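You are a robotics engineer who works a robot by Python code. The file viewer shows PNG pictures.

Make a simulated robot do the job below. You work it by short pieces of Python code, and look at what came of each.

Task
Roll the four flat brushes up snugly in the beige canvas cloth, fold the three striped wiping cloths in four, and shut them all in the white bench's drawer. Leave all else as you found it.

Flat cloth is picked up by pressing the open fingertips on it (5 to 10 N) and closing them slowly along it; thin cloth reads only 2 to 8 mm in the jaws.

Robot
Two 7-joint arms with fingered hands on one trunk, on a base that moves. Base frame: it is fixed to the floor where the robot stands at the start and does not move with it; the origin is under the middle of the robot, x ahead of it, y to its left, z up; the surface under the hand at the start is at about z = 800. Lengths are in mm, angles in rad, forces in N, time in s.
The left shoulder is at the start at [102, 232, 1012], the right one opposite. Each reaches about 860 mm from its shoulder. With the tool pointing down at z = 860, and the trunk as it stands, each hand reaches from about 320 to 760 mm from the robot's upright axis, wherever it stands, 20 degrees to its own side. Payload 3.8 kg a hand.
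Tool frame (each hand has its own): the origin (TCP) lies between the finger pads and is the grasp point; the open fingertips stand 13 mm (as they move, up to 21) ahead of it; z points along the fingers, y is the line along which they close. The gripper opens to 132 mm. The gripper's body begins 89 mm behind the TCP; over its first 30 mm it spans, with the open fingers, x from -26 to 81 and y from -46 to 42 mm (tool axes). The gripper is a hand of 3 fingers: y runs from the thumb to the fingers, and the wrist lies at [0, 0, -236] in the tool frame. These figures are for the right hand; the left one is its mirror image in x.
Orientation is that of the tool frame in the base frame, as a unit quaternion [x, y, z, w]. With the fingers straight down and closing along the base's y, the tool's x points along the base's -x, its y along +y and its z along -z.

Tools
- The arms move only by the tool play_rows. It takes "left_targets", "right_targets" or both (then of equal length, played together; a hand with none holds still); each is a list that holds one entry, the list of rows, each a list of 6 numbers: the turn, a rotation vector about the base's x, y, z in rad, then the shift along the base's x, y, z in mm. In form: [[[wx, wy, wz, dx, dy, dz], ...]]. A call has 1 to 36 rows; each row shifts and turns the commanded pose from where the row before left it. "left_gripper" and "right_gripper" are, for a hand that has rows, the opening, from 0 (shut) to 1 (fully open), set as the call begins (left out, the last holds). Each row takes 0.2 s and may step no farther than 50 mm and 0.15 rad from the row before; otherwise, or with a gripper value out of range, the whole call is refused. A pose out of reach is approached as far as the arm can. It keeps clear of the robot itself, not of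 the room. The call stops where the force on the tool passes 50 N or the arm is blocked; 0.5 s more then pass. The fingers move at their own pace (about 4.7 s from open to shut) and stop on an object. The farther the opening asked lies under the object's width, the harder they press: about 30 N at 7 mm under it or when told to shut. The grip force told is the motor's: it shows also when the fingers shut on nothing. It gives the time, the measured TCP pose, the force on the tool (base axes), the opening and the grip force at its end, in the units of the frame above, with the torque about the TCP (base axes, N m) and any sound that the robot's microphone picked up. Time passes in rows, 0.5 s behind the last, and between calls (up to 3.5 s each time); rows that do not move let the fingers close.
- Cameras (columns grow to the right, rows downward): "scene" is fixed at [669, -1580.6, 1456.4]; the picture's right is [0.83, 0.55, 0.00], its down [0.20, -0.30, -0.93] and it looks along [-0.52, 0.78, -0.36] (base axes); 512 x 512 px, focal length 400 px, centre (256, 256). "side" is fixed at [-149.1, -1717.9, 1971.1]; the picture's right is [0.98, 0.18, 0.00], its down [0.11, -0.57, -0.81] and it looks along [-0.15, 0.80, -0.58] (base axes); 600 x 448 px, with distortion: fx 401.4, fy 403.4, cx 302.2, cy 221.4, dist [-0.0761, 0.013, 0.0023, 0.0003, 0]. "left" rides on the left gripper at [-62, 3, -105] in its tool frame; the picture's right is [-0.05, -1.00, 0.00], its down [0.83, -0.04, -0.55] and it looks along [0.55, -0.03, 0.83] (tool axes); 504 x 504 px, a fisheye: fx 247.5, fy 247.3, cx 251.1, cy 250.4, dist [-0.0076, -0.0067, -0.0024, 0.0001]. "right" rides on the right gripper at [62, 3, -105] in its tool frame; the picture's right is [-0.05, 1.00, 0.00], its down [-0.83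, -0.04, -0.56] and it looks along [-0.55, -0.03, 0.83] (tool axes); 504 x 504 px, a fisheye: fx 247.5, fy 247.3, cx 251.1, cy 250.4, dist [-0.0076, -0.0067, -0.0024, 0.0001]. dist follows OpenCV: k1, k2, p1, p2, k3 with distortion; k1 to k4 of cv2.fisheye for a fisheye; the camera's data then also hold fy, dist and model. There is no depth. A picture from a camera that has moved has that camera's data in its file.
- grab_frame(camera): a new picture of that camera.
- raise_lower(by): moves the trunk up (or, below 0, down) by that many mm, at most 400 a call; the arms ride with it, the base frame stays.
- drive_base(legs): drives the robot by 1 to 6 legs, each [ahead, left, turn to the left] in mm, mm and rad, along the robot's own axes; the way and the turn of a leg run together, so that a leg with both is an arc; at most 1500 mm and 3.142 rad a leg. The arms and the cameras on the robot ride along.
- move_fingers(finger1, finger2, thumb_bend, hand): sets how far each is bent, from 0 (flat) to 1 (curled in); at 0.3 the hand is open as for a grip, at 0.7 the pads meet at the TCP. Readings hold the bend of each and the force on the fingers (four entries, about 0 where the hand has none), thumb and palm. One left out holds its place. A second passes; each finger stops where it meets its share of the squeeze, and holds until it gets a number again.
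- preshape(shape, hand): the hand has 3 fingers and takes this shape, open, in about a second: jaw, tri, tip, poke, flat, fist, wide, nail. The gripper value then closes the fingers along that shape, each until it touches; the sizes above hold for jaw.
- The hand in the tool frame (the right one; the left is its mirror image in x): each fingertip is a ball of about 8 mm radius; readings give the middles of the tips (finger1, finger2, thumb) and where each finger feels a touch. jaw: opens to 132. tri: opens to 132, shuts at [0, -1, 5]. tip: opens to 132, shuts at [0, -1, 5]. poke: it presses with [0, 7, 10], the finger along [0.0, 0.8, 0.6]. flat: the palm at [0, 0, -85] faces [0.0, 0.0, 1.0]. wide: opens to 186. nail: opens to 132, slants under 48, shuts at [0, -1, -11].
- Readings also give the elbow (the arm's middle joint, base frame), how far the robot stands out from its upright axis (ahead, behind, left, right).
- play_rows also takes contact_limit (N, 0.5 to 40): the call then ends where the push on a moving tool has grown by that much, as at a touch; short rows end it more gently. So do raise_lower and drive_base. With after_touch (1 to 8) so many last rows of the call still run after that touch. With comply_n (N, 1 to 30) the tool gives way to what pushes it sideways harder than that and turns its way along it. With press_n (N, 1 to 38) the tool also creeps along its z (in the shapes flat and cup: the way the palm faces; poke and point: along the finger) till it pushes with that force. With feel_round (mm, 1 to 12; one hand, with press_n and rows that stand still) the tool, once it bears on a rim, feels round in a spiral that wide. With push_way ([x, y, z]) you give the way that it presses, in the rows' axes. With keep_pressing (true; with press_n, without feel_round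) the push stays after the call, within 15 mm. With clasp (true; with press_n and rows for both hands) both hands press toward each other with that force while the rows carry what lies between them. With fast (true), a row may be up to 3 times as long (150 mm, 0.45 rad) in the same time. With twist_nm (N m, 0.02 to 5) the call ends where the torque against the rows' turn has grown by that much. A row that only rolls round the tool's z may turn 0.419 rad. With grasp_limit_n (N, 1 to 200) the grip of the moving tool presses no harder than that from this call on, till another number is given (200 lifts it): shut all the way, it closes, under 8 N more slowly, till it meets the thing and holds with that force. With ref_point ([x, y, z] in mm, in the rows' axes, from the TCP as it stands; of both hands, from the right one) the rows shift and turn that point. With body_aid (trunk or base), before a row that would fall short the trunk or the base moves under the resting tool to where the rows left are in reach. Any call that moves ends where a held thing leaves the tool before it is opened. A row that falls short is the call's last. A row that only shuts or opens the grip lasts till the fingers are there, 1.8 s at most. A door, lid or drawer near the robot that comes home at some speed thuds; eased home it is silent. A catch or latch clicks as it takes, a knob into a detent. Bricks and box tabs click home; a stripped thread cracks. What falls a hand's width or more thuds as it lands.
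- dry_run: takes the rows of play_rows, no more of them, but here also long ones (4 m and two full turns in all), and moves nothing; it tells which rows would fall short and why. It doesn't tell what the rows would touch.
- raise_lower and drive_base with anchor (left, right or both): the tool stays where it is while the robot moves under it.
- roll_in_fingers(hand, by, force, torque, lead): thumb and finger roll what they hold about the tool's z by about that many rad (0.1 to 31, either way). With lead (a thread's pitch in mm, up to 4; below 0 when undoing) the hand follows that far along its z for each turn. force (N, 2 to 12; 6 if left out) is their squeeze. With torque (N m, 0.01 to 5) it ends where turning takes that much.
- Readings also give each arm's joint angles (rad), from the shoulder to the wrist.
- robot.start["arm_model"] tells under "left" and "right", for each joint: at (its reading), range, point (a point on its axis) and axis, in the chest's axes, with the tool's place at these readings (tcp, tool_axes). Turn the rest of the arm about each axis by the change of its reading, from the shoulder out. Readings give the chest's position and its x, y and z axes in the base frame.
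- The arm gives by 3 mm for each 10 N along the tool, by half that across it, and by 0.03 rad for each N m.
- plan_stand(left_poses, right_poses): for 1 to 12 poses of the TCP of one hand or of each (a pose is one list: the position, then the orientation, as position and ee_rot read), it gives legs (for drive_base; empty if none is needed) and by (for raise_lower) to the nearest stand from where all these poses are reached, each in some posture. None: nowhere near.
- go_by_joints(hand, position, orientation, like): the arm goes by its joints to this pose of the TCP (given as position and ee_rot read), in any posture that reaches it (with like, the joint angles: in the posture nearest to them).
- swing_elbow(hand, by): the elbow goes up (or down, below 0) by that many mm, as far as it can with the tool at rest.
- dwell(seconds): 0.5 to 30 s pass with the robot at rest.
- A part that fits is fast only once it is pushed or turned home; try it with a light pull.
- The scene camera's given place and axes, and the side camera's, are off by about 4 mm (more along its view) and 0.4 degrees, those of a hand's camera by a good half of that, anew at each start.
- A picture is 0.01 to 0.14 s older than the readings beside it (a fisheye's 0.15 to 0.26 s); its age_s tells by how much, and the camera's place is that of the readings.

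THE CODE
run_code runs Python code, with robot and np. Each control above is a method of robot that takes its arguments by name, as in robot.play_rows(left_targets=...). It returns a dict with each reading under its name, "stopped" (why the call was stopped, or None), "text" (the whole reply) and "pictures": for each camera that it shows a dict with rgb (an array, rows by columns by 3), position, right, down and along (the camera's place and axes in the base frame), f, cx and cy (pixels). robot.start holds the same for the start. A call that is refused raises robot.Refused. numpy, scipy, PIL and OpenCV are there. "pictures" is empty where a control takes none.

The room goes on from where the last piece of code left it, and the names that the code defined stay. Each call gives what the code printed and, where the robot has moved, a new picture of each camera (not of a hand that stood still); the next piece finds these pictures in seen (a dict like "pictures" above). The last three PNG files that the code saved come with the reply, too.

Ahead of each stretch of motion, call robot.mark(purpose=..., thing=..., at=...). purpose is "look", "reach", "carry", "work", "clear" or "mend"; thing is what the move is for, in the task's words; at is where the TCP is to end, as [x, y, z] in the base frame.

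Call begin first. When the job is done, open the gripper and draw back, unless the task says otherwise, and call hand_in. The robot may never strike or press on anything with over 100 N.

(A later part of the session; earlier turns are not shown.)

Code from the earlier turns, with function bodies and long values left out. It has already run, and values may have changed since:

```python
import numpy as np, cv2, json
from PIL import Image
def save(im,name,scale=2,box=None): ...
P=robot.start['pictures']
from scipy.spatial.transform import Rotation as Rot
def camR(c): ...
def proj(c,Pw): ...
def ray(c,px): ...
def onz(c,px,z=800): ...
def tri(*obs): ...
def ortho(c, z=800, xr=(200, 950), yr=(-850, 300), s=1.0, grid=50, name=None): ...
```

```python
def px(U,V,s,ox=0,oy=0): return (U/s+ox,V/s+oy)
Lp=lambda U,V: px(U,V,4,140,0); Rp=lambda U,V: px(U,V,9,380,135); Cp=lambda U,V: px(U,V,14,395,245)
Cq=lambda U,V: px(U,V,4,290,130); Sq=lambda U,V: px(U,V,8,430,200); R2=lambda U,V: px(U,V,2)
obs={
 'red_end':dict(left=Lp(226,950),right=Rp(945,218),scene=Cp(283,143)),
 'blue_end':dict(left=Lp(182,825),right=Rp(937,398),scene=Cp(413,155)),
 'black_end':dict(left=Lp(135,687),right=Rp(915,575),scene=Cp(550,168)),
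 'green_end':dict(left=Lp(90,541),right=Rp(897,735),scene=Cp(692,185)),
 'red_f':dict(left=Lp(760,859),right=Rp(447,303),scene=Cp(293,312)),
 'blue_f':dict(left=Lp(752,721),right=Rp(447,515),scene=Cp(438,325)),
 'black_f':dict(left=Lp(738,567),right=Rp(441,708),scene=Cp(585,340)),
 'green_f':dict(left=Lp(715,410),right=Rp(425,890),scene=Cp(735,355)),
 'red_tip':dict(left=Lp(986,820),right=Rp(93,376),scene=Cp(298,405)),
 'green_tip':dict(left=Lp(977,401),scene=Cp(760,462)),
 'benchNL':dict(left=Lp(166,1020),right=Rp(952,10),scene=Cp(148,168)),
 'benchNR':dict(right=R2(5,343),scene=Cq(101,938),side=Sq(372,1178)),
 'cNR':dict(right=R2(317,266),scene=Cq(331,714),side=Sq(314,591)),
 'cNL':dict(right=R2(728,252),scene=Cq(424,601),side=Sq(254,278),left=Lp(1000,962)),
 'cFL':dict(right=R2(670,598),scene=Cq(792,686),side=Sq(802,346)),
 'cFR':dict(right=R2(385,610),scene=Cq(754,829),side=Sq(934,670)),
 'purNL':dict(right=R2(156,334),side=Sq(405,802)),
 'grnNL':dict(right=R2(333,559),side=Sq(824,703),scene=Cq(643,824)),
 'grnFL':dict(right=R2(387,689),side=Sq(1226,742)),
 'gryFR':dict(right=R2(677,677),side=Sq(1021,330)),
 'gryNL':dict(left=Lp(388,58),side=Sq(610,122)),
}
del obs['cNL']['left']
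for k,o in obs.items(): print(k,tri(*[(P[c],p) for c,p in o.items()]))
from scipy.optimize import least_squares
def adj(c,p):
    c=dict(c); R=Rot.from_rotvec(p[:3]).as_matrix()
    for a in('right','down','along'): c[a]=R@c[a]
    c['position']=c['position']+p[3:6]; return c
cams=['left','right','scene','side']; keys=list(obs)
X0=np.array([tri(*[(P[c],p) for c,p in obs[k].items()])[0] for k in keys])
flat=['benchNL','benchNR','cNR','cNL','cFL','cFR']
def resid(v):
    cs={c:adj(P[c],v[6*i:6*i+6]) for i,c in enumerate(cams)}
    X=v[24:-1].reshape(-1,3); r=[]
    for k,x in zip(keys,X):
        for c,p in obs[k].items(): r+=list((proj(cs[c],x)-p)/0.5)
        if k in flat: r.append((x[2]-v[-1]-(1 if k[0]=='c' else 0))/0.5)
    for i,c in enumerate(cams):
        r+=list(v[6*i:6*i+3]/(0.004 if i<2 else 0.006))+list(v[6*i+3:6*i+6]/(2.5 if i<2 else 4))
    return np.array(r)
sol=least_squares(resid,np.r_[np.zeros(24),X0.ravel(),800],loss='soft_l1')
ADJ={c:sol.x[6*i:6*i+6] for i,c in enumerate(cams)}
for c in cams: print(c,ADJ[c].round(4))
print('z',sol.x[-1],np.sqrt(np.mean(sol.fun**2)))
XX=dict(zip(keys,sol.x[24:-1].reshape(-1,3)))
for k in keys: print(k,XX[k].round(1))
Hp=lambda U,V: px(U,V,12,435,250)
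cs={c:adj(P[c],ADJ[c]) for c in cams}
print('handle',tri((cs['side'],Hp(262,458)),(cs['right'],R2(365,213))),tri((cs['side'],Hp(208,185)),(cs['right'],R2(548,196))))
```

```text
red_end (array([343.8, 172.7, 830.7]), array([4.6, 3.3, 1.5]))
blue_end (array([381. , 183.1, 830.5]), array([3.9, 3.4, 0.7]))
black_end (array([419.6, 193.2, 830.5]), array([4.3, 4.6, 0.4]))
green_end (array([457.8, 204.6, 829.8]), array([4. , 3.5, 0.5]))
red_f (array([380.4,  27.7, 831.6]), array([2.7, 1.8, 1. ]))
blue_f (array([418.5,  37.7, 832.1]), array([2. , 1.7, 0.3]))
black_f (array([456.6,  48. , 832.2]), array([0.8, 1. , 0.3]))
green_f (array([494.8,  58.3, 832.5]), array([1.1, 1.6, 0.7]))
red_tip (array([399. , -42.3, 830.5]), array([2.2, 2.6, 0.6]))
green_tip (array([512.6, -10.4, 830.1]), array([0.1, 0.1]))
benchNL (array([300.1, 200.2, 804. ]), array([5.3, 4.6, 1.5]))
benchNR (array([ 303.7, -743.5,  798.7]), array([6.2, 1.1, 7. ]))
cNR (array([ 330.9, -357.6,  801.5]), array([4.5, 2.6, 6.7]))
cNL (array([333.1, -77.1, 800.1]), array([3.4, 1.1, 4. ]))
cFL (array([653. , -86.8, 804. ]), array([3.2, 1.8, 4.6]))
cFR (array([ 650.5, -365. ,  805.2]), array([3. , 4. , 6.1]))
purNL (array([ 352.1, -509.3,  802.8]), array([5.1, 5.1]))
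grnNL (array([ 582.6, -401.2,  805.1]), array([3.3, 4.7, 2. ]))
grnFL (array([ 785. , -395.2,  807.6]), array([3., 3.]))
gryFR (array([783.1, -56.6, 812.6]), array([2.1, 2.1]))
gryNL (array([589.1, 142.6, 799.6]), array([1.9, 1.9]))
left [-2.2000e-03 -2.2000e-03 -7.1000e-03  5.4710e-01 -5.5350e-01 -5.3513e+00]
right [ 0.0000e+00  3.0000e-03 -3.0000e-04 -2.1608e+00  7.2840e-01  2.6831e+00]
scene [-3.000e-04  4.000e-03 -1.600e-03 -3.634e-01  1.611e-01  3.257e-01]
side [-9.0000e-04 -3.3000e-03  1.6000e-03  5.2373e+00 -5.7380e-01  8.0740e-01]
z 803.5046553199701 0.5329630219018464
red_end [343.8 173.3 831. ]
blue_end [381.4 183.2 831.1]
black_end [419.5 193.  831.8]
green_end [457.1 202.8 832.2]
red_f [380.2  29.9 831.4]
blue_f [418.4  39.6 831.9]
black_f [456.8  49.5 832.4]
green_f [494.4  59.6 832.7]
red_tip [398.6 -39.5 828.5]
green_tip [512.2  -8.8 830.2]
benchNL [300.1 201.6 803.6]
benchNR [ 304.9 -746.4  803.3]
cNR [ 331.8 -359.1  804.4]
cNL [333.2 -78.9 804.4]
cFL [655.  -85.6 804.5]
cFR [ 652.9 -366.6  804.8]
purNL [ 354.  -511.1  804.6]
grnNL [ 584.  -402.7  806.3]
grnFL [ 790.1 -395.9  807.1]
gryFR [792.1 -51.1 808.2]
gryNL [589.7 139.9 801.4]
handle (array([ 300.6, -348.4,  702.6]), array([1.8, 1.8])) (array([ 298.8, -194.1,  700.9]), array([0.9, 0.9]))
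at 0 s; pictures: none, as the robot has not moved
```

```python
AM=robot.start['arm_model']
ST=dict(robot.start)
def chest(r=None):
    r=r or ST
    return np.array(r['chest position'],float), np.array(r['chest axes'],float).T
def fk(h,q,ch=None,full=False):
    m=AM[h]; R=np.eye(3); t=np.zeros(3); pts=[]; axs=[]
    for i in range(7):
        a=np.array(m['axis'][i]); a=a/np.linalg.norm(a); p=np.array(m['point'][i])
        pts.append(R@p+t); axs.append(R@a)
        K=np.array([[0,-a[2],a[1]],[a[2],0,-a[0]],[-a[1],a[0],0]]); d=q[i]-m['at'][i]
        Ri=np.eye(3)+np.sin(d)*K+(1-np.cos(d))*K@K
        t=R@(p-Ri@p)+t; R=R@Ri
    pos=R@np.array(m['tcp'])+t; Rt=R@np.array(m['tool_axes']).T
    c,Rc=ch if ch is not None else chest()
    if full: return Rc@pos+c,Rc@Rt,np.array(pts)@Rc.T+c,np.array(axs)@Rc.T
    return Rc@pos+c,Rc@Rt
def ik(h,pos,R,q0,ch=None,it=150,pull=0.02):
    q=np.array(q0,float); rg=np.array(AM[h]['range']); lo=rg[:,0]+0.04; hi=rg[:,1]-0.04; mid=(lo+hi)/2
    for k in range(it):
        p,Rt,pts,axs=fk(h,q,ch,True)
        e=np.r_[(pos-p)/300,Rot.from_matrix(R@Rt.T).as_rotvec()]
        if np.linalg.norm(e)<1e-3 and k>5: break
        J=np.vstack([np.cross(axs,p-pts).T/300,axs.T])
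        W=np.ones(7)
        for _ in range(2):
            Jw=J*W; Ji=Jw.T@np.linalg.inv(Jw@Jw.T+1e-3*np.eye(6))
            dq=W*(Ji@e)+ (np.eye(7)-Ji@Jw)@(-pull*((q-mid)/(hi-mid))**5)*W*(k<it-30)
            W=np.where(((q<=lo)&(dq<0))|((q>=hi)&(dq>0)),0,W)
        dq*=min(1,0.25/max(np.abs(dq).max(),1e-9)); q=np.clip(q+dq,lo,hi)
    p,Rt,pts,axs=fk(h,q,ch,True)
    return q,np.linalg.norm(pos-p),np.linalg.norm(Rot.from_matrix(R@Rt.T).as_rotvec()),pts[3]
for h in('left','right'):
    p,Rt,pts,axs=fk(h,ST[h+'_joint angles'],None,True); print(h,p.round(1),Rt.round(2).tolist(),pts.round(0).tolist())
RD=np.array([[-1,0,0],[0,1,0],[0,0,-1.]])
def ori(yaw=0,pitch=0,roll=0):
    # yaw about Z from start orientation (deg); pitch>0: body leans toward robot (fingers point ahead); roll>0: body leans to -y (fingers point to +y)
    return Rot.from_euler('x',roll,degrees=True).as_matrix()@Rot.from_euler('y',-pitch,degrees=True).as_matrix()@Rot.from_euler('z',yaw,degrees=True).as_matrix()@RD
print(ori(90,60).round(2), ori(0,0,30).round(2))
c0,Rc0=chest()
for bx in (0,-60):
  ch=(c0+[bx,-220,0],Rc0); print('base',bx)
  for h,sg in(('left',1),('right',-1)):
    q=ST[h+'_joint angles']
    for (x,dy,z,pt) in[(500,70,950,0),(645,70,815,0),(600,70,860,30),(560,70,840,60),(580,70,815,0),(560,70,845,75),(450,70,830,0),(450,70,845,70),(370,70,830,0),(370,70,845,60)]:
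        q,ep,er,el=ik(h,np.array([x,-220+sg*dy,z]),ori(90,pt),q,ch)
        print(h,x,z,pt,q.round(2),round(ep,1),round(er,3),el.round(0))
```

```text
left [421.9 117.2 964.5] [[-1.0, -0.01, 0.0], [-0.01, 1.0, -0.0], [-0.0, -0.0, -1.0]] [[72.0, 174.0, 990.0], [102.0, 232.0, 1013.0], [170.0, 290.0, 1049.0], [345.0, 401.0, 1143.0], [387.0, 315.0, 1171.0], [421.0, 118.0, 1201.0], [421.0, 118.0, 1146.0]]
right [ 372.5 -237.3 1029. ] [[-1.0, 0.0, 0.01], [0.0, 1.0, 0.0], [-0.01, 0.0, -1.0]] [[72.0, -174.0, 990.0], [79.0, -242.0, 988.0], [101.0, -312.0, 1051.0], [175.0, -458.0, 1209.0], [247.0, -397.0, 1242.0], [370.0, -238.0, 1265.0], [370.0, -238.0, 1210.0]]
[[-0.   -0.5   0.87]
 [-1.    0.    0.  ]
 [-0.   -0.87 -0.5 ]] [[-1.    0.    0.  ]
 [ 0.    0.87  0.5 ]
 [ 0.    0.5  -0.87]]
base 0
left 500 950 0 [ 2.56  0.98 -1.54  1.65 -1.1   1.61  1.2 ] 0.1 0.0 [ 369.  118. 1162.]
left 645 815 0 [ 2.29  0.69 -1.62  1.04 -1.27  1.48  0.81] 0.0 0.0 [ 419.   45. 1070.]
left 600 860 30 [ 2.47  0.98 -1.73  1.87 -1.77  1.22  1.48] 0.0 0.0 [ 381.  123. 1133.]
left 560 840 60 [ 2.39  0.91 -1.89  2.31 -2.57  1.53  2.15] 0.0 0.0 [ 397.  107. 1106.]
left 580 815 0 [ 2.38  0.84 -1.74  1.43 -1.21  1.36  1.02] 0.1 0.0 [ 403.   86. 1104.]
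left 560 845 75 [ 2.42  0.75 -2.1   2.33 -2.82  1.74  2.38] 0.2 0.001 [ 409.   61. 1104.]
left 450 830 0 [ 2.55  1.   -1.79  1.99 -1.2   1.25  1.39] 0.0 0.0 [ 371.  126. 1151.]
left 450 845 70 [ 2.81  0.28 -2.26  2.47 -2.3   1.69  2.96] 24.4 0.05 [ 351. -106. 1184.]
left 370 830 0 [ 2.82  0.97 -2.03  2.26 -1.12  1.01  1.55] 0.1 0.0 [ 337.  108. 1214.]
left 370 845 60 [ 2.93  0.17 -1.99  2.47 -1.9   1.58  2.96] 49.3 0.123 [ 310. -145. 1207.]
right 500 950 0 [-0.67  2.53  1.73  1.67  1.95 -1.58 -1.91] 82.0 0.279 [ 304. -637. 1129.]
right 645 815 0 [-0.99  2.53  1.73  1.45  1.66 -1.35 -2.06] 174.5 0.445 [ 317. -651. 1069.]
right 600 860 30 [-0.94  2.53  1.73  1.85  1.26 -1.31 -1.75] 105.1 0.202 [ 316. -648. 1079.]
right 560 840 60 [-0.84  2.53  1.36  2.28  0.55 -1.34 -1.21] 88.6 0.073 [ 315. -647. 1086.]
right 580 815 0 [-0.84  2.53  1.54  1.65  1.77 -1.27 -2.02] 118.2 0.302 [ 314. -645. 1093.]
right 560 845 75 [-1.11  2.53  1.48  2.36  0.09 -1.38 -1.24] 58.7 0.148 [ 316. -659. 1038.]
right 450 830 0 [-0.74  2.53  1.53  1.96  1.84 -1.32 -1.78] 65.1 0.188 [ 310. -641. 1111.]
right 450 845 70 [-1.11  2.53  1.52  2.47  0.24 -1.45 -1.25] 79.8 0.17 [ 316. -658. 1039.]
right 370 830 0 [-0.8   2.53  1.66  2.18  1.82 -1.37 -1.55] 48.2 0.173 [ 312. -642. 1104.]
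right 370 845 60 [-0.83  2.53  1.66  2.47  1.05 -1.81 -0.92] 159.0 0.502 [ 313. -644. 1097.]
base -60
left 500 950 0 [ 2.52  0.88 -1.55  1.38 -1.14  1.65  1.03] 0.0 0.0 [ 324.   89. 1150.]
left 645 815 0 [ 2.25  0.31 -1.56  0.19 -1.31  1.61  0.36] 1.7 0.004 [ 354.  -71. 1031.]
left 600 860 30 [ 2.43  0.91 -1.73  1.61 -1.72  1.16  1.3 ] 0.0 0.0 [ 333.  103. 1121.]
left 560 840 60 [ 2.37  0.92 -1.89  2.11 -2.58  1.36  2.03] 0.0 0.0 [ 337.  113. 1099.]
left 580 815 0 [ 2.34  0.7  -1.74  1.07 -1.18  1.42  0.81] 0.0 0.0 [ 356.   45. 1085.]
left 560 845 75 [ 2.48  0.75 -2.19  2.14 -2.82  1.52  2.39] 0.0 0.0 [ 344.   59. 1120.]
left 450 830 0 [ 2.62  0.91 -1.96  1.75 -1.09  1.19  1.16] 0.0 0.0 [ 314.   97. 1165.]
left 450 845 70 [ 2.71  0.55 -2.29  2.46 -2.57  1.66  2.73] 0.0 0.0 [ 320.  -15. 1176.]
left 370 830 0 [ 2.8   0.94 -2.09  2.05 -1.06  1.03  1.34] 0.1 0.0 [ 286.  100. 1207.]
left 370 845 60 [ 2.93  0.35 -2.19  2.47 -2.15  1.43  2.85] 32.8 0.071 [ 268.  -88. 1224.]
right 500 950 0 [-0.49  2.53  1.41  1.52  2.05 -1.43 -2.06] 109.9 0.353 [ 232. -633. 1152.]
right 645 815 0 [-0.8   2.53  1.41  1.34  1.81 -1.18 -2.14] 211.5 0.518 [ 253. -644. 1095.]
right 600 860 30 [-0.72  2.53  1.41  1.68  1.38 -1.09 -1.82] 137.9 0.257 [ 249. -641. 1112.]
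right 560 840 60 [-0.88  2.53  1.38  2.09  0.57 -1.24 -1.29] 113.6 0.115 [ 256. -648. 1081.]
right 580 815 0 [-0.76  2.53  1.38  1.49  1.84 -1.19 -2.09] 162.9 0.414 [ 252. -643. 1102.]
right 560 845 75 [-1.11  2.53  1.5   2.19  0.11 -1.21 -1.27] 65.6 0.154 [ 256. -658. 1039.]
right 450 830 0 [-0.94  2.53  1.74  1.77  1.73 -1.42 -1.86] 96.2 0.277 [ 256. -648. 1079.]
right 450 845 70 [-1.11  2.53  1.48  2.47  0.17 -1.56 -1.22] 76.5 0.05 [ 256. -659. 1038.]
right 370 830 0 [-0.71  2.53  1.51  2.01  1.85 -1.31 -1.73] 61.8 0.188 [ 248. -640. 1116.]
right 370 845 60 [-0.69  2.53  1.35  2.47  0.78 -1.45 -1.1 ] 100.2 0.154 [ 248. -640. 1116.]
at 0 s; pictures: none, as the robot has not moved
```

```python
rng=np.random.default_rng(0)
def margin(h,q):
    rg=np.array(AM[h]['range']); return np.min(np.minimum(q-rg[:,0],rg[:,1]-q))
def sols(h,pos,R,ch=None,n=40):
    rg=np.array(AM[h]['range']); out=[]
    for _ in range(n):
        q,ep,er,el=ik(h,np.array(pos,float),R,rng.uniform(rg[:,0],rg[:,1]),ch,it=120)
        if ep<1 and er<0.01 and all(np.abs(q-o[0]).max()>0.6 for o in out): out.append((q,el))
    return out
ch=(c0+[-30,-220,0],Rc0)
for h,sg in(('right',-1),('left',1)):
  for (x,z,pt) in[(560,815,0),(560,845,70)]:
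    print(h,x,z,pt)
    for q,el in sols(h,[x,-220+sg*70,z],ori(90,pt),ch): print('   ',q.round(2),round(margin(h,q),2),el.round(0))
```

```text
right 560 815 0
    [ 1.86  0.67 -0.82  1.37 -1.83  1.92  1.02] 0.09 [ 387. -515.  957.]
    [ 2.38  0.82 -1.75  1.38 -1.2   1.36  0.99] 0.58 [ 375. -520. 1103.]
    [ 1.87  0.68 -0.84  1.37  1.32 -1.91 -2.12] 0.1 [ 387. -516.  960.]
    [ 2.73  0.64 -2.38  1.37 -0.64  1.03  0.72] 0.18 [ 347. -454. 1183.]
    [ 2.78 -0.27  2.53  1.37  1.14  1.3  -0.32] 0.04 [ 276. -224. 1119.]
    [ 2.72 -0.34  2.38  1.37 -1.89 -1.39  2.78] 0.07 [ 274. -214. 1097.]
right 560 845 70
    [ 0.88 -0.27 -0.18  2.21  2.57  1.29  0.1 ] 0.13 [ 144. -334.  702.]
    [ 2.25  0.89 -1.85  2.25 -2.82  1.62  2.1 ] 0.04 [ 376. -552. 1065.]
    [ 1.1   0.35 -0.53  2.22  2.8   1.62  0.74] 0.07 [ 252. -498.  729.]
    [ 2.66  0.68 -2.31  2.23  0.47 -1.44 -0.61] 0.26 [ 357. -468. 1166.]
    [ 1.68  0.87 -1.21  2.25  0.08 -1.73 -1.58] 0.27 [ 355. -588.  915.]
    [ 1.16  0.46 -0.61  2.22 -0.28 -1.66 -2.28] 0.29 [ 272. -523.  750.]
left 560 815 0
    [ 2.7  -0.35  2.33  1.37 -1.86 -1.41  2.78] 0.05 [ 274. -229. 1090.]
    [ 1.96  0.74 -1.02  1.38 -1.68  1.79  1.04] 0.22 [388.  87. 990.]
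    [ 2.36  0.82 -1.71  1.38  1.92 -1.38 -2.15] 0.61 [ 376.   82. 1097.]
    [ 1.99  0.76 -1.08  1.38  1.5  -1.76 -2.1 ] 0.25 [388.  89. 999.]
    [ 2.72 -0.33  2.38  1.37  1.25  1.39 -0.36] 0.07 [ 274. -226. 1097.]
    [ 2.33  0.83 -1.66  1.38 -1.25  1.41  1.  ] 0.6 [ 378.   84. 1091.]
    [ 2.76  0.59 -2.47  1.37  2.6  -1.   -2.48] 0.09 [ 342.    0. 1191.]
left 560 845 70
    [ 2.38  0.85 -2.    2.24 -2.77  1.58  2.23] 0.09 [ 374.   92. 1098.]
    [ 1.19  0.5  -0.64  2.23 -0.26 -1.68 -2.22] 0.29 [280.  92. 760.]
    [ 1.11  0.37 -0.54  2.22  2.81  1.63  0.76] 0.05 [255.  63. 732.]
    [ 2.81  0.51 -2.49  2.23  0.52 -1.33 -0.39] 0.08 [ 334.  -28. 1199.]
    [ 1.78  0.9  -1.32  2.25  0.13 -1.72 -1.47] 0.27 [362. 148. 945.]
at 0 s; pictures: none, as the robot has not moved
```

```python
from scipy.spatial.transform import Slerp
from scipy.interpolate import PchipInterpolator
LOG=[]
def upd(r,show=True):
    for k,v in r.items():
        if k!='pictures': ST[k]=v
    LOG.append({k:v for k,v in r.items() if k not in('pictures',)})
    if show:
        s='t=%.1f stop=%s'%(r.get('clock',-1),r.get('stopped'))
        for h in('left','right'):
            if h+'_position' in r: s+='\n %s p=%s F=%s open=%s g=%s'%(h[0],r[h+'_position'],r[h+'_force'],r[h+'_opening'],r[h+'_grasp_force'])
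        print(s)
        known=set(r.keys())
        for l in r['text'].split('\n'):
            if l.split(':')[0] not in known and l.strip(): print('  >',l[:300])
    return r
def pose(h): return np.array(ST[h+'_position'],float), Rot.from_quat(ST[h+'_ee_rot']).as_matrix()
def dense(p0,R0,wps,m=400):
    ps=[p0];Rs=[R0]
    for w in wps:
        ps.append(np.array(w[0],float)); Rs.append(w[1] if len(w)>1 and w[1] is not None else Rs[-1])
    return np.array(ps),Rot.from_matrix(np.array(Rs))
def plan(step=35,rstep=0.12,ease=True,n=None,smooth=True,start=None,**hw):
    # hw: left=[(pos,R),...], right=[...]; equal numbers of waypoints, played in step
    D={h:dense(*(start[h] if start else pose(h)),w) for h,w in hw.items()}
    K=len(next(iter(D.values()))[0])
    seg=np.zeros(K-1)
    for ps,Rs in D.values():
        seg=np.maximum(seg,np.linalg.norm(np.diff(ps,axis=0),axis=1)/step)
        seg=np.maximum(seg,(Rs[1:]*Rs[:-1].inv()).magnitude()/rstep)
    seg=np.maximum(seg,1e-3); T=np.r_[0,np.cumsum(seg)]
    N=n or max(1,int(np.ceil(T[-1]+(1.5 if ease else 0))))
    while True:
        w=np.ones(N)
        if ease and N>=4: w[0]=0.5;w[-1]=0.35;w[-2]=0.75
        t=np.clip(np.r_[0,np.cumsum(w)]/w.sum()*T[-1],0,T[-1]); out={};ok=True
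        for h,(ps,Rs) in D.items():
            pp=PchipInterpolator(T,ps,axis=0)(t) if (smooth and K>2) else np.stack([np.interp(t,T,ps[:,i]) for i in range(3)],1)
            RR=Slerp(T,Rs)(t)
            rows=np.c_[(RR[1:]*RR[:-1].inv()).as_rotvec(),np.diff(pp,axis=0)]
            if np.linalg.norm(rows[:,3:],axis=1).max()>49 or np.linalg.norm(rows[:,:3],axis=1).max()>0.148: ok=False
            out[h]=rows
        if ok: return out
        N+=1
def play(rows,hold=0,show=True,**kw):
    a={h+'_targets':[np.vstack([r,np.zeros((hold,6))]).round(4).tolist()] for h,r in rows.items()}
    return upd(robot.play_rows(**a,**kw),show)
def go(step=35,rstep=0.12,ease=True,n=None,hold=0,smooth=True,left=None,right=None,show=True,**kw):
    hw={h:w for h,w in(('left',left),('right',right)) if w is not None}
    return play(plan(step,rstep,ease,n,smooth,**hw),hold,show,**kw)
def dry(step=35,rstep=0.12,left=None,right=None):
    hw={h:w for h,w in(('left',left),('right',right)) if w is not None}
    rows=plan(step,rstep,**hw)
    r=robot.dry_run(**{h+'_targets':[v.round(4).tolist()] for h,v in rows.items()})
    print(len(next(iter(rows.values()))),'rows:',r['text'][:900])
def still(hands,n=3,**kw):
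    if isinstance(hands,str): hands=[hands]
    return play({h:np.zeros((n,6)) for h in hands},**kw)
def G(mm): return float(np.clip(mm/132,0,1))
def cam(name):
    r=robot.grab_frame(camera=name); c=r['pictures'][name]
    return adj(c,ADJ[name]) if name in('scene','side') else c
robot.mark(purpose='reach',thing='flat brushes',at=[422,117,964])
r=upd(robot.drive_base(legs=[[-30,-225,0]],anchor='left'))
print(r['text'])
```

```text
t=4.8 stop=None
 l p=[420.7, 122.9, 965.0] F=[0.0, 0.0, 0.1] open=131.9 g=0.1
 r p=[341.4, -456.2, 1028.3] F=[-0.2, -0.1, 0.0] open=131.9 g=0.1
clock: 4.8
left_position: [420.7, 122.9, 965.0]
left_ee_rot: [-0.004, 1.0, -0.002, 0.002]
left_force: [0.0, 0.0, 0.1]
left_wrist_torque: [0.0, 0.0, 0.0]
left_opening: 131.9
left_grasp_force: 0.1
left_shape: jaw
left_bend: [0.3, 0.3, 0.3]
left_finger forces: [0.1, 0.1, 0.1, 0.0, 0.0, 0.0]
left_fingertips: [[-11.5, 73.4, 4.7], [12.5, 73.7, 5.4], [-0.1, -74.3, 4.4]]
left_joint angles: [2.283, 1.716, -1.243, 1.885, -1.173, 1.854, -0.808]
left_elbow: [195.9, 298.1, 1106.1]
right_position: [341.4, -456.2, 1028.3]
right_ee_rot: [0.002, 1.0, 0.001, 0.004]
right_force: [-0.2, -0.1, 0.0]
right_wrist_torque: [0.0, -0.03, -0.01]
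right_opening: 131.9
right_grasp_force: 0.1
right_shape: jaw
right_bend: [0.3, 0.3, 0.3]
right_finger forces: [0.0, 0.0, 0.0, 0.0, 0.0, 0.0]
right_fingertips: [[12.5, 75.0, 4.4], [-11.9, 73.8, 4.5], [0.3, -74.9, 3.8]]
right_joint angles: [0.346, 2.349, 0.82, 1.929, 2.405, -1.679, -0.656]
right_elbow: [143.9, -675.9, 1209.0]
trunk travel left (down, up): [-299.0, 182.0]
robot x, y, heading: [-30.4, -218.1, 0.001]
stands out: [540.0, 290.0, 590.0, 540.0]
chest position: [24.1, -218.9, 1001.0]
chest axes: [[0.8428, 0.0002, -0.5382], [0.0, 1.0, 0.0004], [0.5382, -0.0004, 0.8428]]
at 5 s; pictures: scene, right, left, side
```

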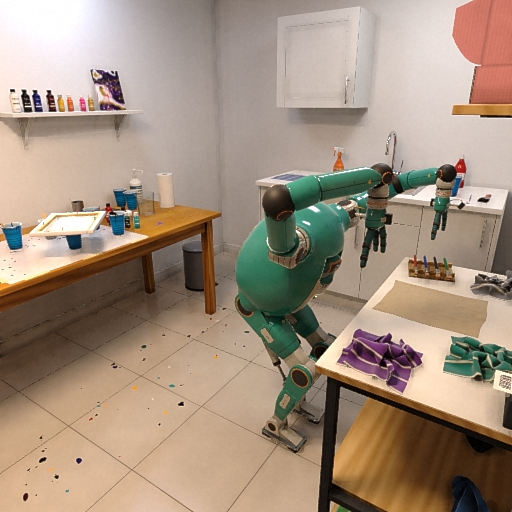

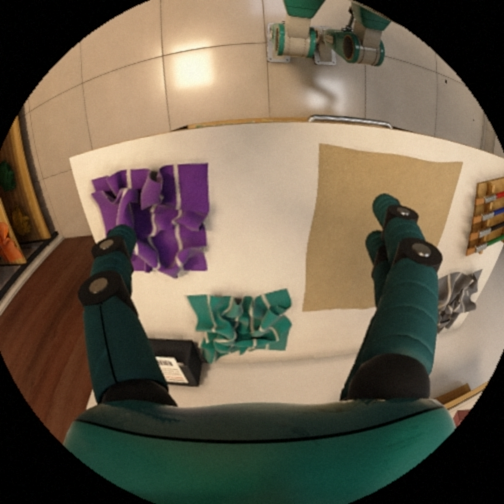

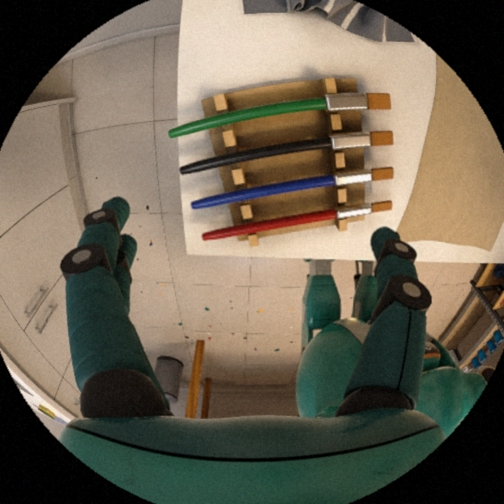

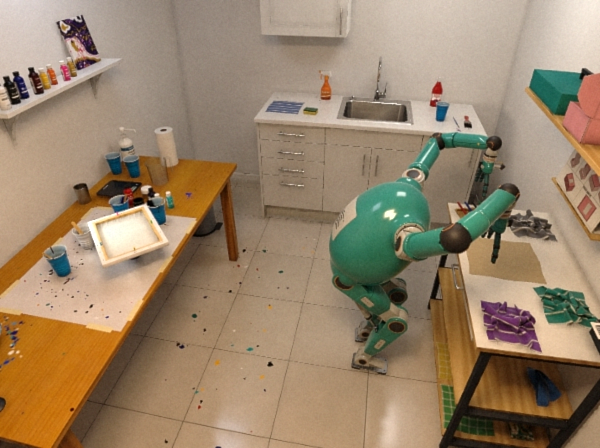

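```python
S1={k:dict(v) for k,v in seen.items()}
ortho(seen['right'],z=805,xr=(250,880),yr=(-800,-50),s=1.6,name='a.png')
save(seen['right'],'b.png',5,(60,90,420,200))
BR={}
for k in('red','blue','black','green'):
    e,f=XX[k+'_end'],XX[k+'_f']; u=(f-e); u[2]=0; u/=np.linalg.norm(u)
    BR[k]=(e+u*110,u); print(k,(e+u*110).round(1),np.degrees(np.arctan2(u[0],-u[1])).round(1))
dry(left=[([372,67,885],ori(104.4)),([372,67,835],None)])
```

```text
red [370.8  66.7 831. ] 14.2
blue [408.8  76.7 831.1] 14.5
black [447.2  86.5 831.8] 14.6
green [484.8  96.3 832.2] 14.6
19 rows: every row is in reach
left fingertips at the last pose, as now bent (base frame): [[297.0, 61.0, 829.0], [303.0, 37.0, 829.0], [445.0, 86.0, 831.0]]
at 5 s; pictures: scene, side, a.png, b.png
```

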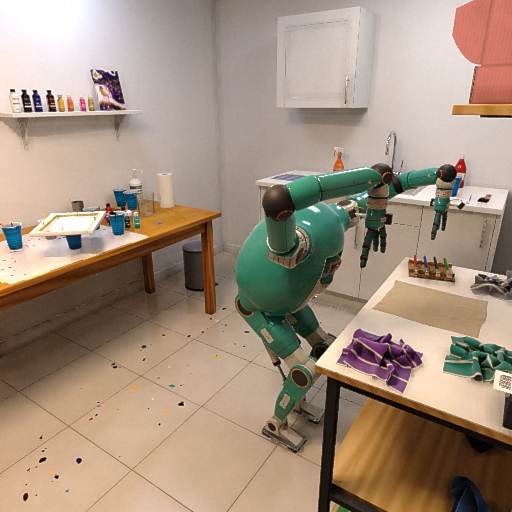

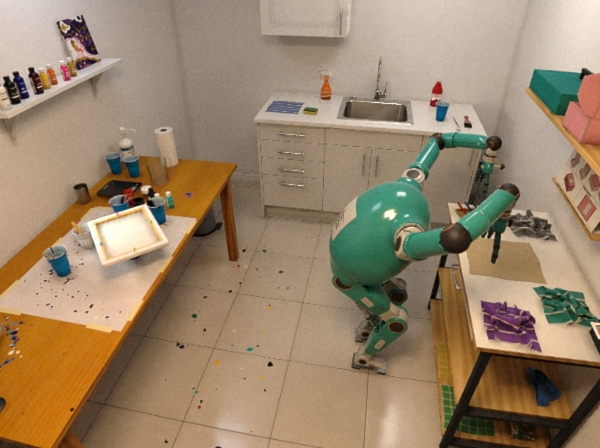

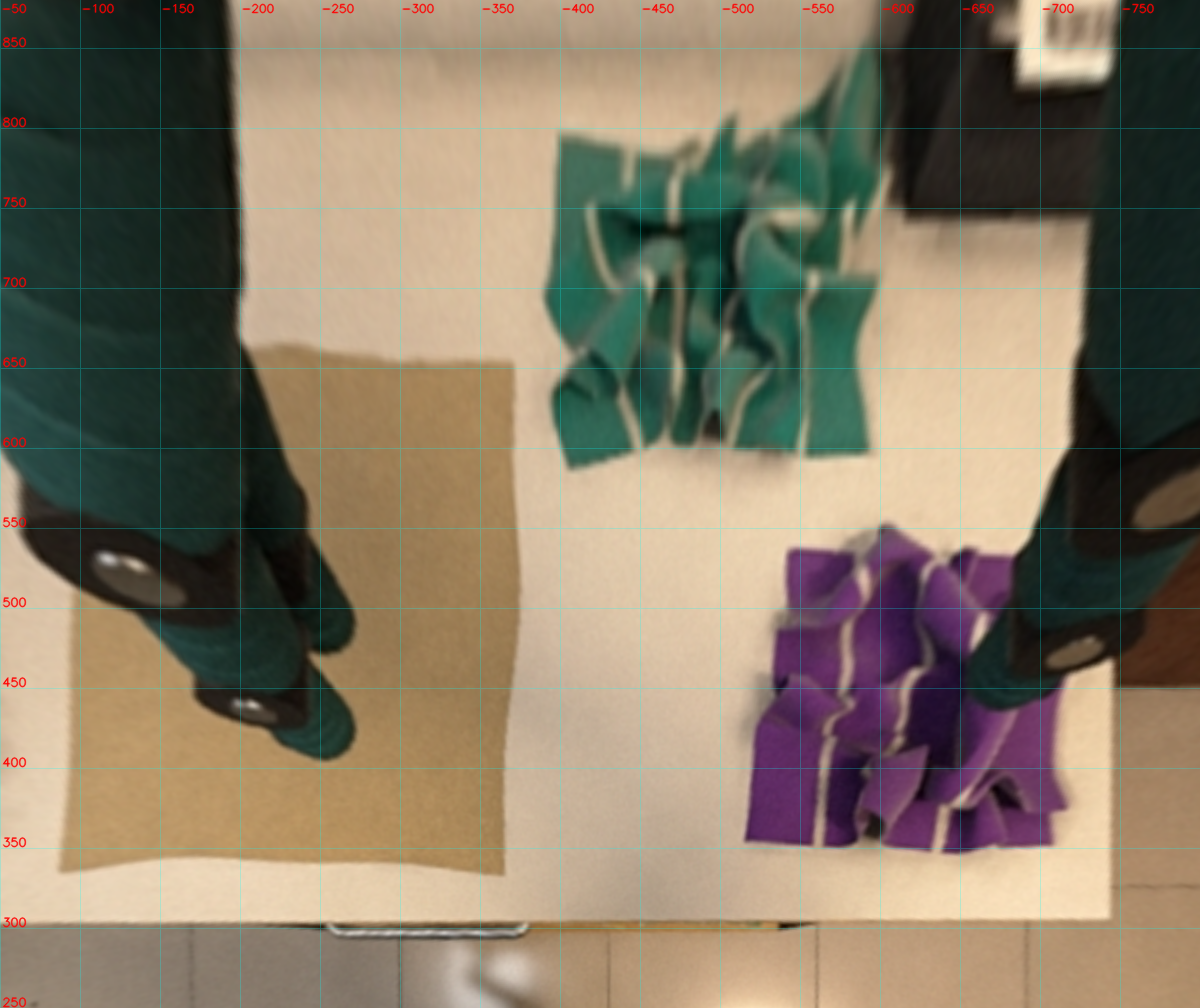

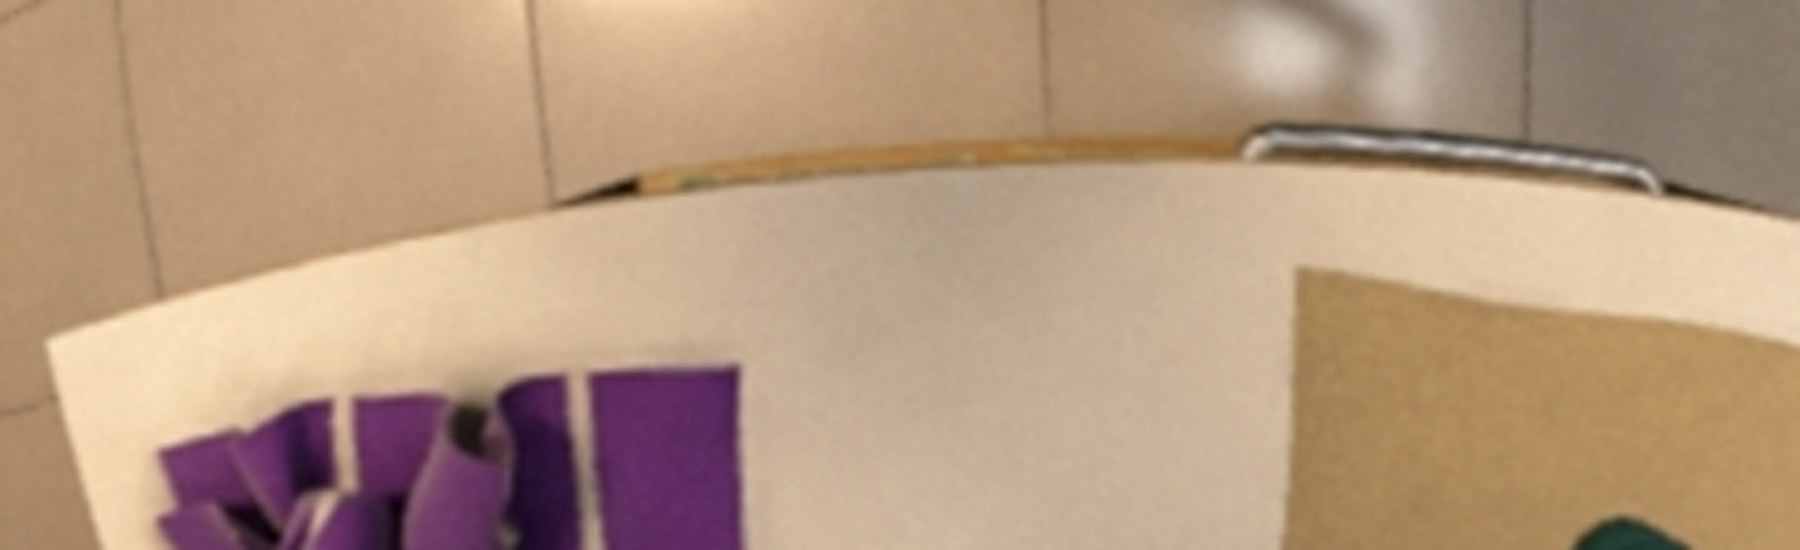

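```python
def bpt(k,d=115):
    c,u=BR[k]; return c+u*(d-110)
p=bpt('red')
robot.mark(purpose='reach',thing='red flat brush',at=[p[0],p[1],835])
go(left=[([p[0],p[1],885],ori(104.4))],left_gripper=G(30))
c=cam('left'); S2=c
print(ST['left_fingertips'])
save(c,'a.png',2)
ortho(c,z=831,xr=(300,560),yr=(-80,240),s=3,name='b.png',grid=20)
```

```text
t=8.6 stop=None
 l p=[372.5, 63.0, 884.7] F=[0.3, 0.3, 0.2] open=29.6 g=0.1
 r p=[341.4, -455.8, 1028.6] F=[0.0, 0.0, 0.2] open=131.9 g=0.1
[[-12.5, 22.9, 5.2], [11.9, 23.5, 5.1], [-0.1, -23.8, 5.0]]
at 9 s; pictures: scene, left, side, a.png, b.png
```

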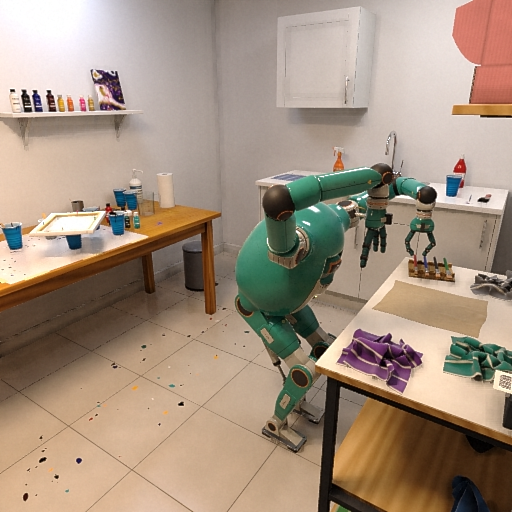

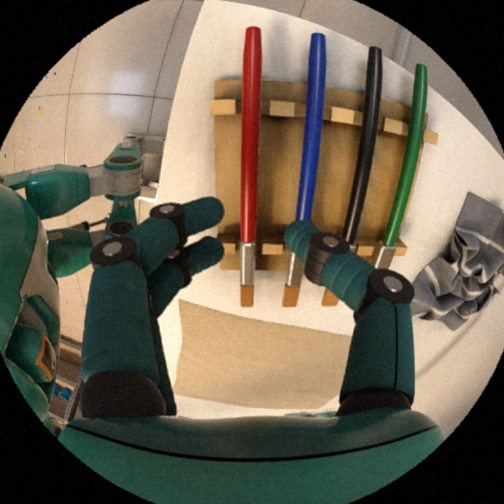

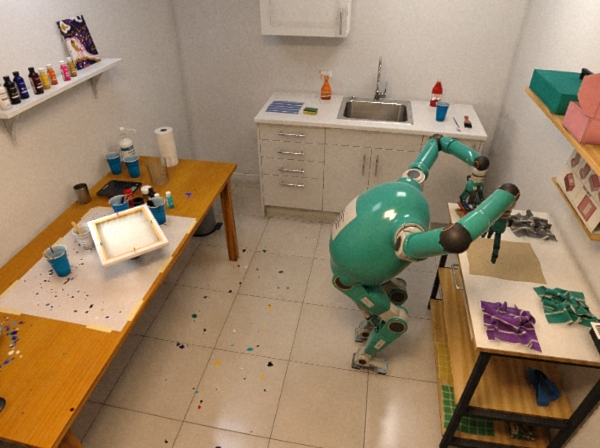

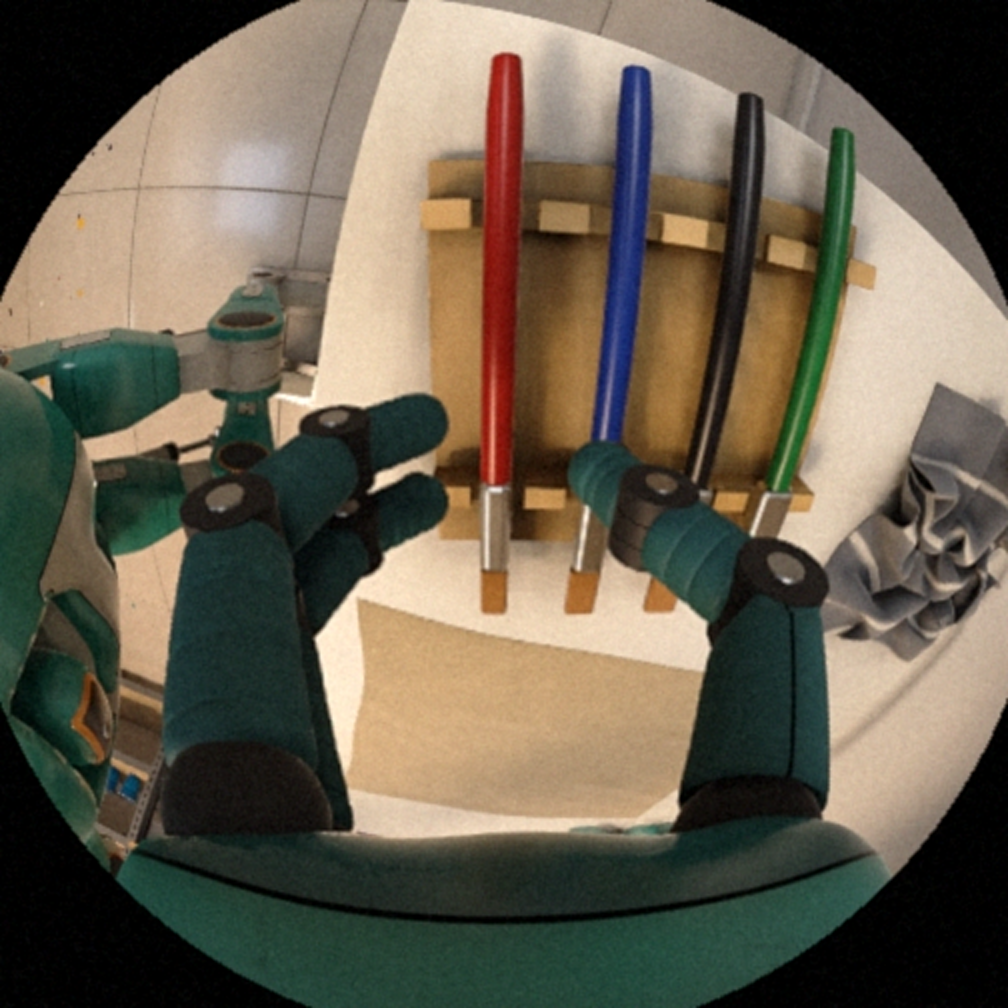

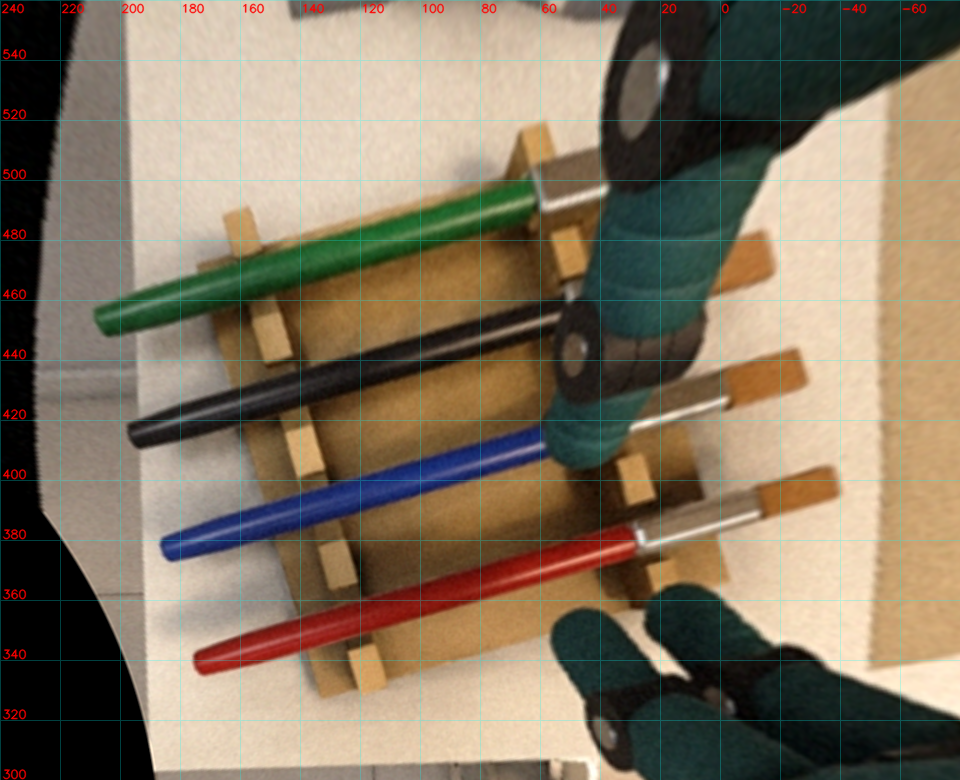

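```python
def intool(h,c,pix,xp,st=None):
    st=st or ST
    p=np.array(st[h+'_position']);R=Rot.from_quat(st[h+'_ee_rot']).as_matrix()
    o=R.T@(c['position']-p); d=R.T@ray(c,pix)
    return (o+d*(xp-o[0])/d[0]).round(1)
for n,pp,xp in[('f tip',(420,422),-12),('f dip',(336,416),-22),('f pip',(226,496),-22),('f base',(245,800),-22),('t tip',(597,470),0),('t dip',(659,483),-10),('t pip',(786,567),-10),('t base',(750,820),-10)]:
    print(n,intool('left',S2,R2(*pp),xp))
print('open')
for n,pp,xp in[('f tip',(116,210),-12),('f dip',(97,216),-22),('f pip',(80,257),-22),('t tip',(384,239),0),('t dip',(400,246),-10),('t pip',(410,290),-10)]:
    print(n,intool('left',P['left'],pp,xp,robot.start))
for k,a,b in[('red_end',Lp(226,950),(507,56)),('blue_end',Lp(182,825),(636,68)),('black_end',Lp(135,687),(750,95)),('green_end',Lp(90,541),(843,130)),('red_f',Lp(760,859),(496,485)),('red_tip',Lp(986,820),(494,611))]:
    print(k,tri((P['left'],a),(S2,R2(*b))))
save(seen['scene'],'a.png',12,(395,180,465,290))
```

```text
f tip [-12.   20.8   4.7]
f dip [-22.   35.5 -14.7]
f pip [-22.   45.7 -45.6]
f base [-22.   23.5 -92. ]
t tip [  0.  -24.8   5.9]
t dip [-10.  -33.7 -16. ]
t pip [-10.  -52.8 -44. ]
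t base [-10.  -27.9 -89.6]
open
f tip [-12.   72.4   2.2]
f dip [-22.   65.3 -25. ]
f pip [-22.   55.1 -53.4]
t tip [  0.  -76.2   5.5]
t dip [-10.  -70.  -18.1]
t pip [-10.  -57.4 -49.2]
red_end (array([339.1, 174.3, 831.3]), array([0.3, 0.3]))
blue_end (array([377. , 185.3, 830.2]), array([0.1, 0.1]))
black_end (array([415.3, 196.6, 829.2]), array([0.3, 0.3]))
green_end (array([454. , 207.5, 828.9]), array([0.6, 0.6]))
red_f (array([380. ,  30.6, 836.2]), array([0.7, 0.7]))
red_tip (array([399.2, -37.1, 833.5]), array([1.6, 1.6]))
at 9 s; pictures: a.png
```

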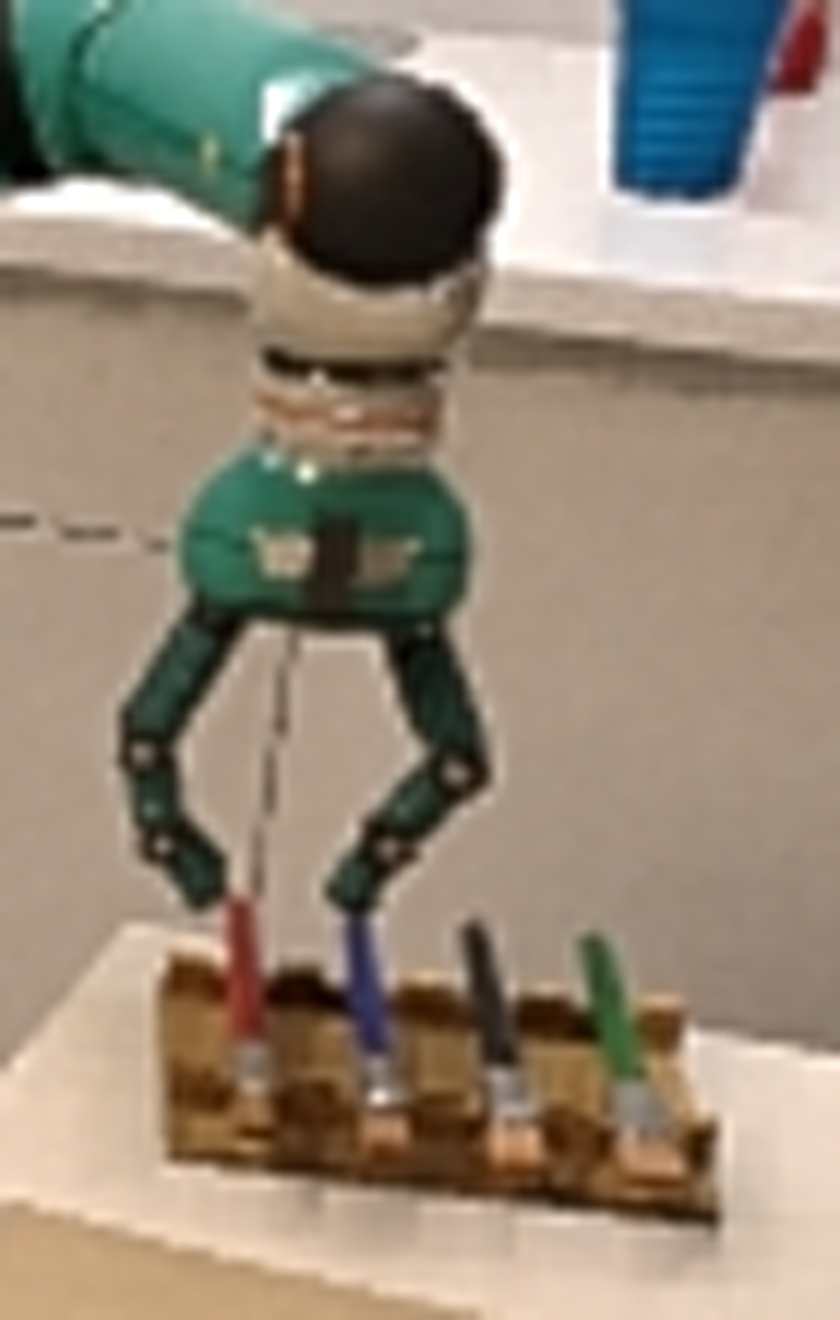

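```python
for k,e in dict(red=(339.5,174),blue=(377.7,184.5),black=(416,195.5),green=(454.5,206)).items():
    u=np.array([np.sin(np.radians(15.2)),-np.cos(np.radians(15.2)),0]); BR[k]=(np.array([e[0],e[1],832])+u*110,u)
p=bpt('red'); print(p)
go(left=[([p[0],p[1],835],ori(105.2))],left_gripper=G(24),step=20)
r=still('left',4,left_gripper=0,grasp_limit_n=10)
print(ST['left_fingertips'],ST['left_finger forces'])
save(cam('left'),'a.png',2)
```

```text
[369.65175554  63.02310314 832.        ]
t=9.8 stop=None
 l p=[369.9, 62.6, 834.9] F=[0.0, -0.3, 0.1] open=26.2 g=0.0
 r p=[341.4, -455.8, 1028.6] F=[0.0, 0.0, 0.2] open=131.9 g=0.1
t=11.7 stop=None
 l p=[369.7, 62.6, 835.1] F=[-0.2, -0.2, 0.2] open=10.4 g=10.5
 r p=[341.4, -455.8, 1028.6] F=[0.0, 0.0, 0.2] open=131.9 g=0.1
[[-12.3, 12.2, 4.1], [12.3, 11.5, 3.9], [-0.1, -11.9, 2.9]] [3.9, 3.9, 0.1, 0.1, 7.9, 0.0]
at 12 s; pictures: scene, left, side, a.png
```

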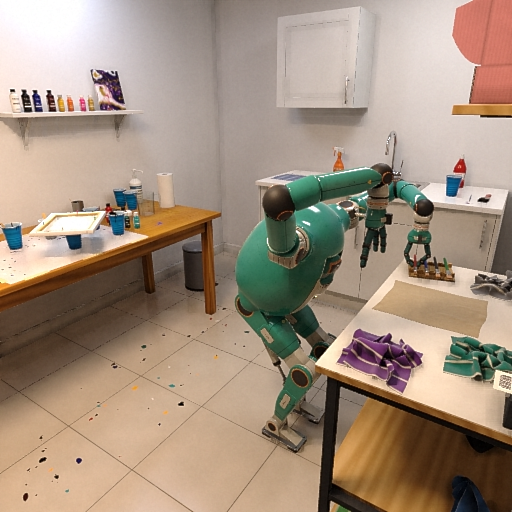

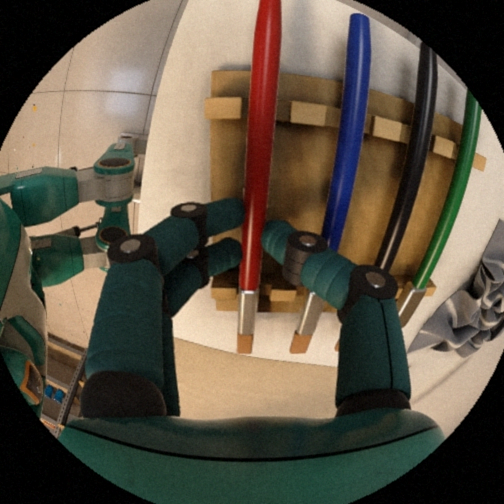

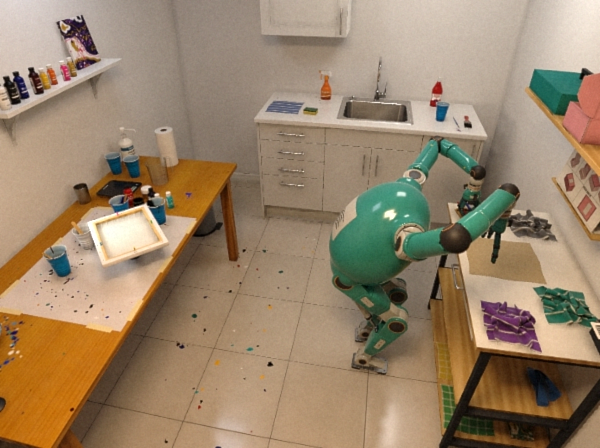

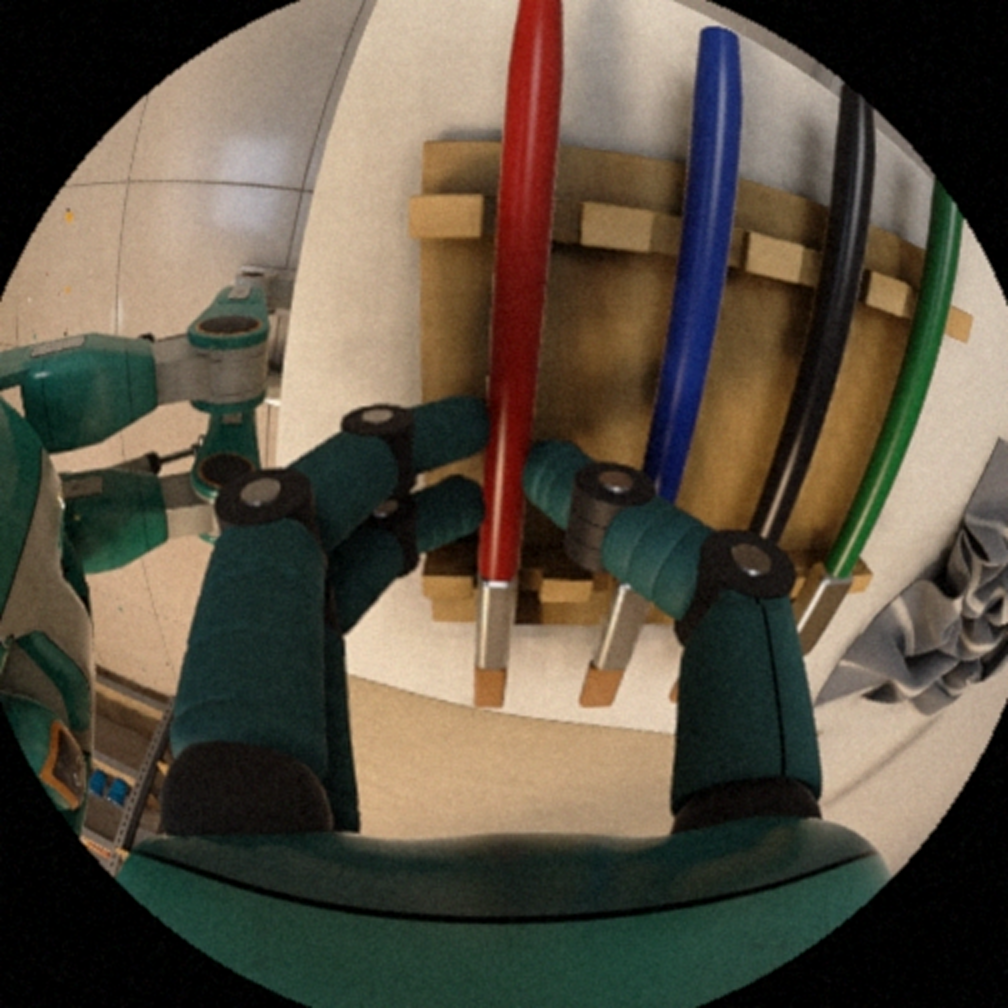

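```python
robot.mark(purpose='carry',thing='red flat brush',at=[577,-227,817])
p,_=pose('left')
go(left=[([p[0]+2,p[1]-2,875],None),([470,-80,895],ori(98)),([575,-222,862],ori(90)),([577,-227,832],ori(90))],step=32)
c=cam('left');save(c,'a.png',2)
ortho(c,z=804,xr=(400,720),yr=(-400,-40),s=2.5,name='b.png',grid=20)
save(seen['scene'],'c.png',8,(370,230,512,350))
```

```text
t=15.1 stop=None
 l p=[577.2, -227.6, 831.7] F=[-0.1, 0.0, 0.2] open=10.4 g=10.0
 r p=[341.3, -455.8, 1028.6] F=[-0.1, -0.1, 0.2] open=131.9 g=0.1
at 15 s; pictures: scene, left, side, a.png, b.png, c.png
```

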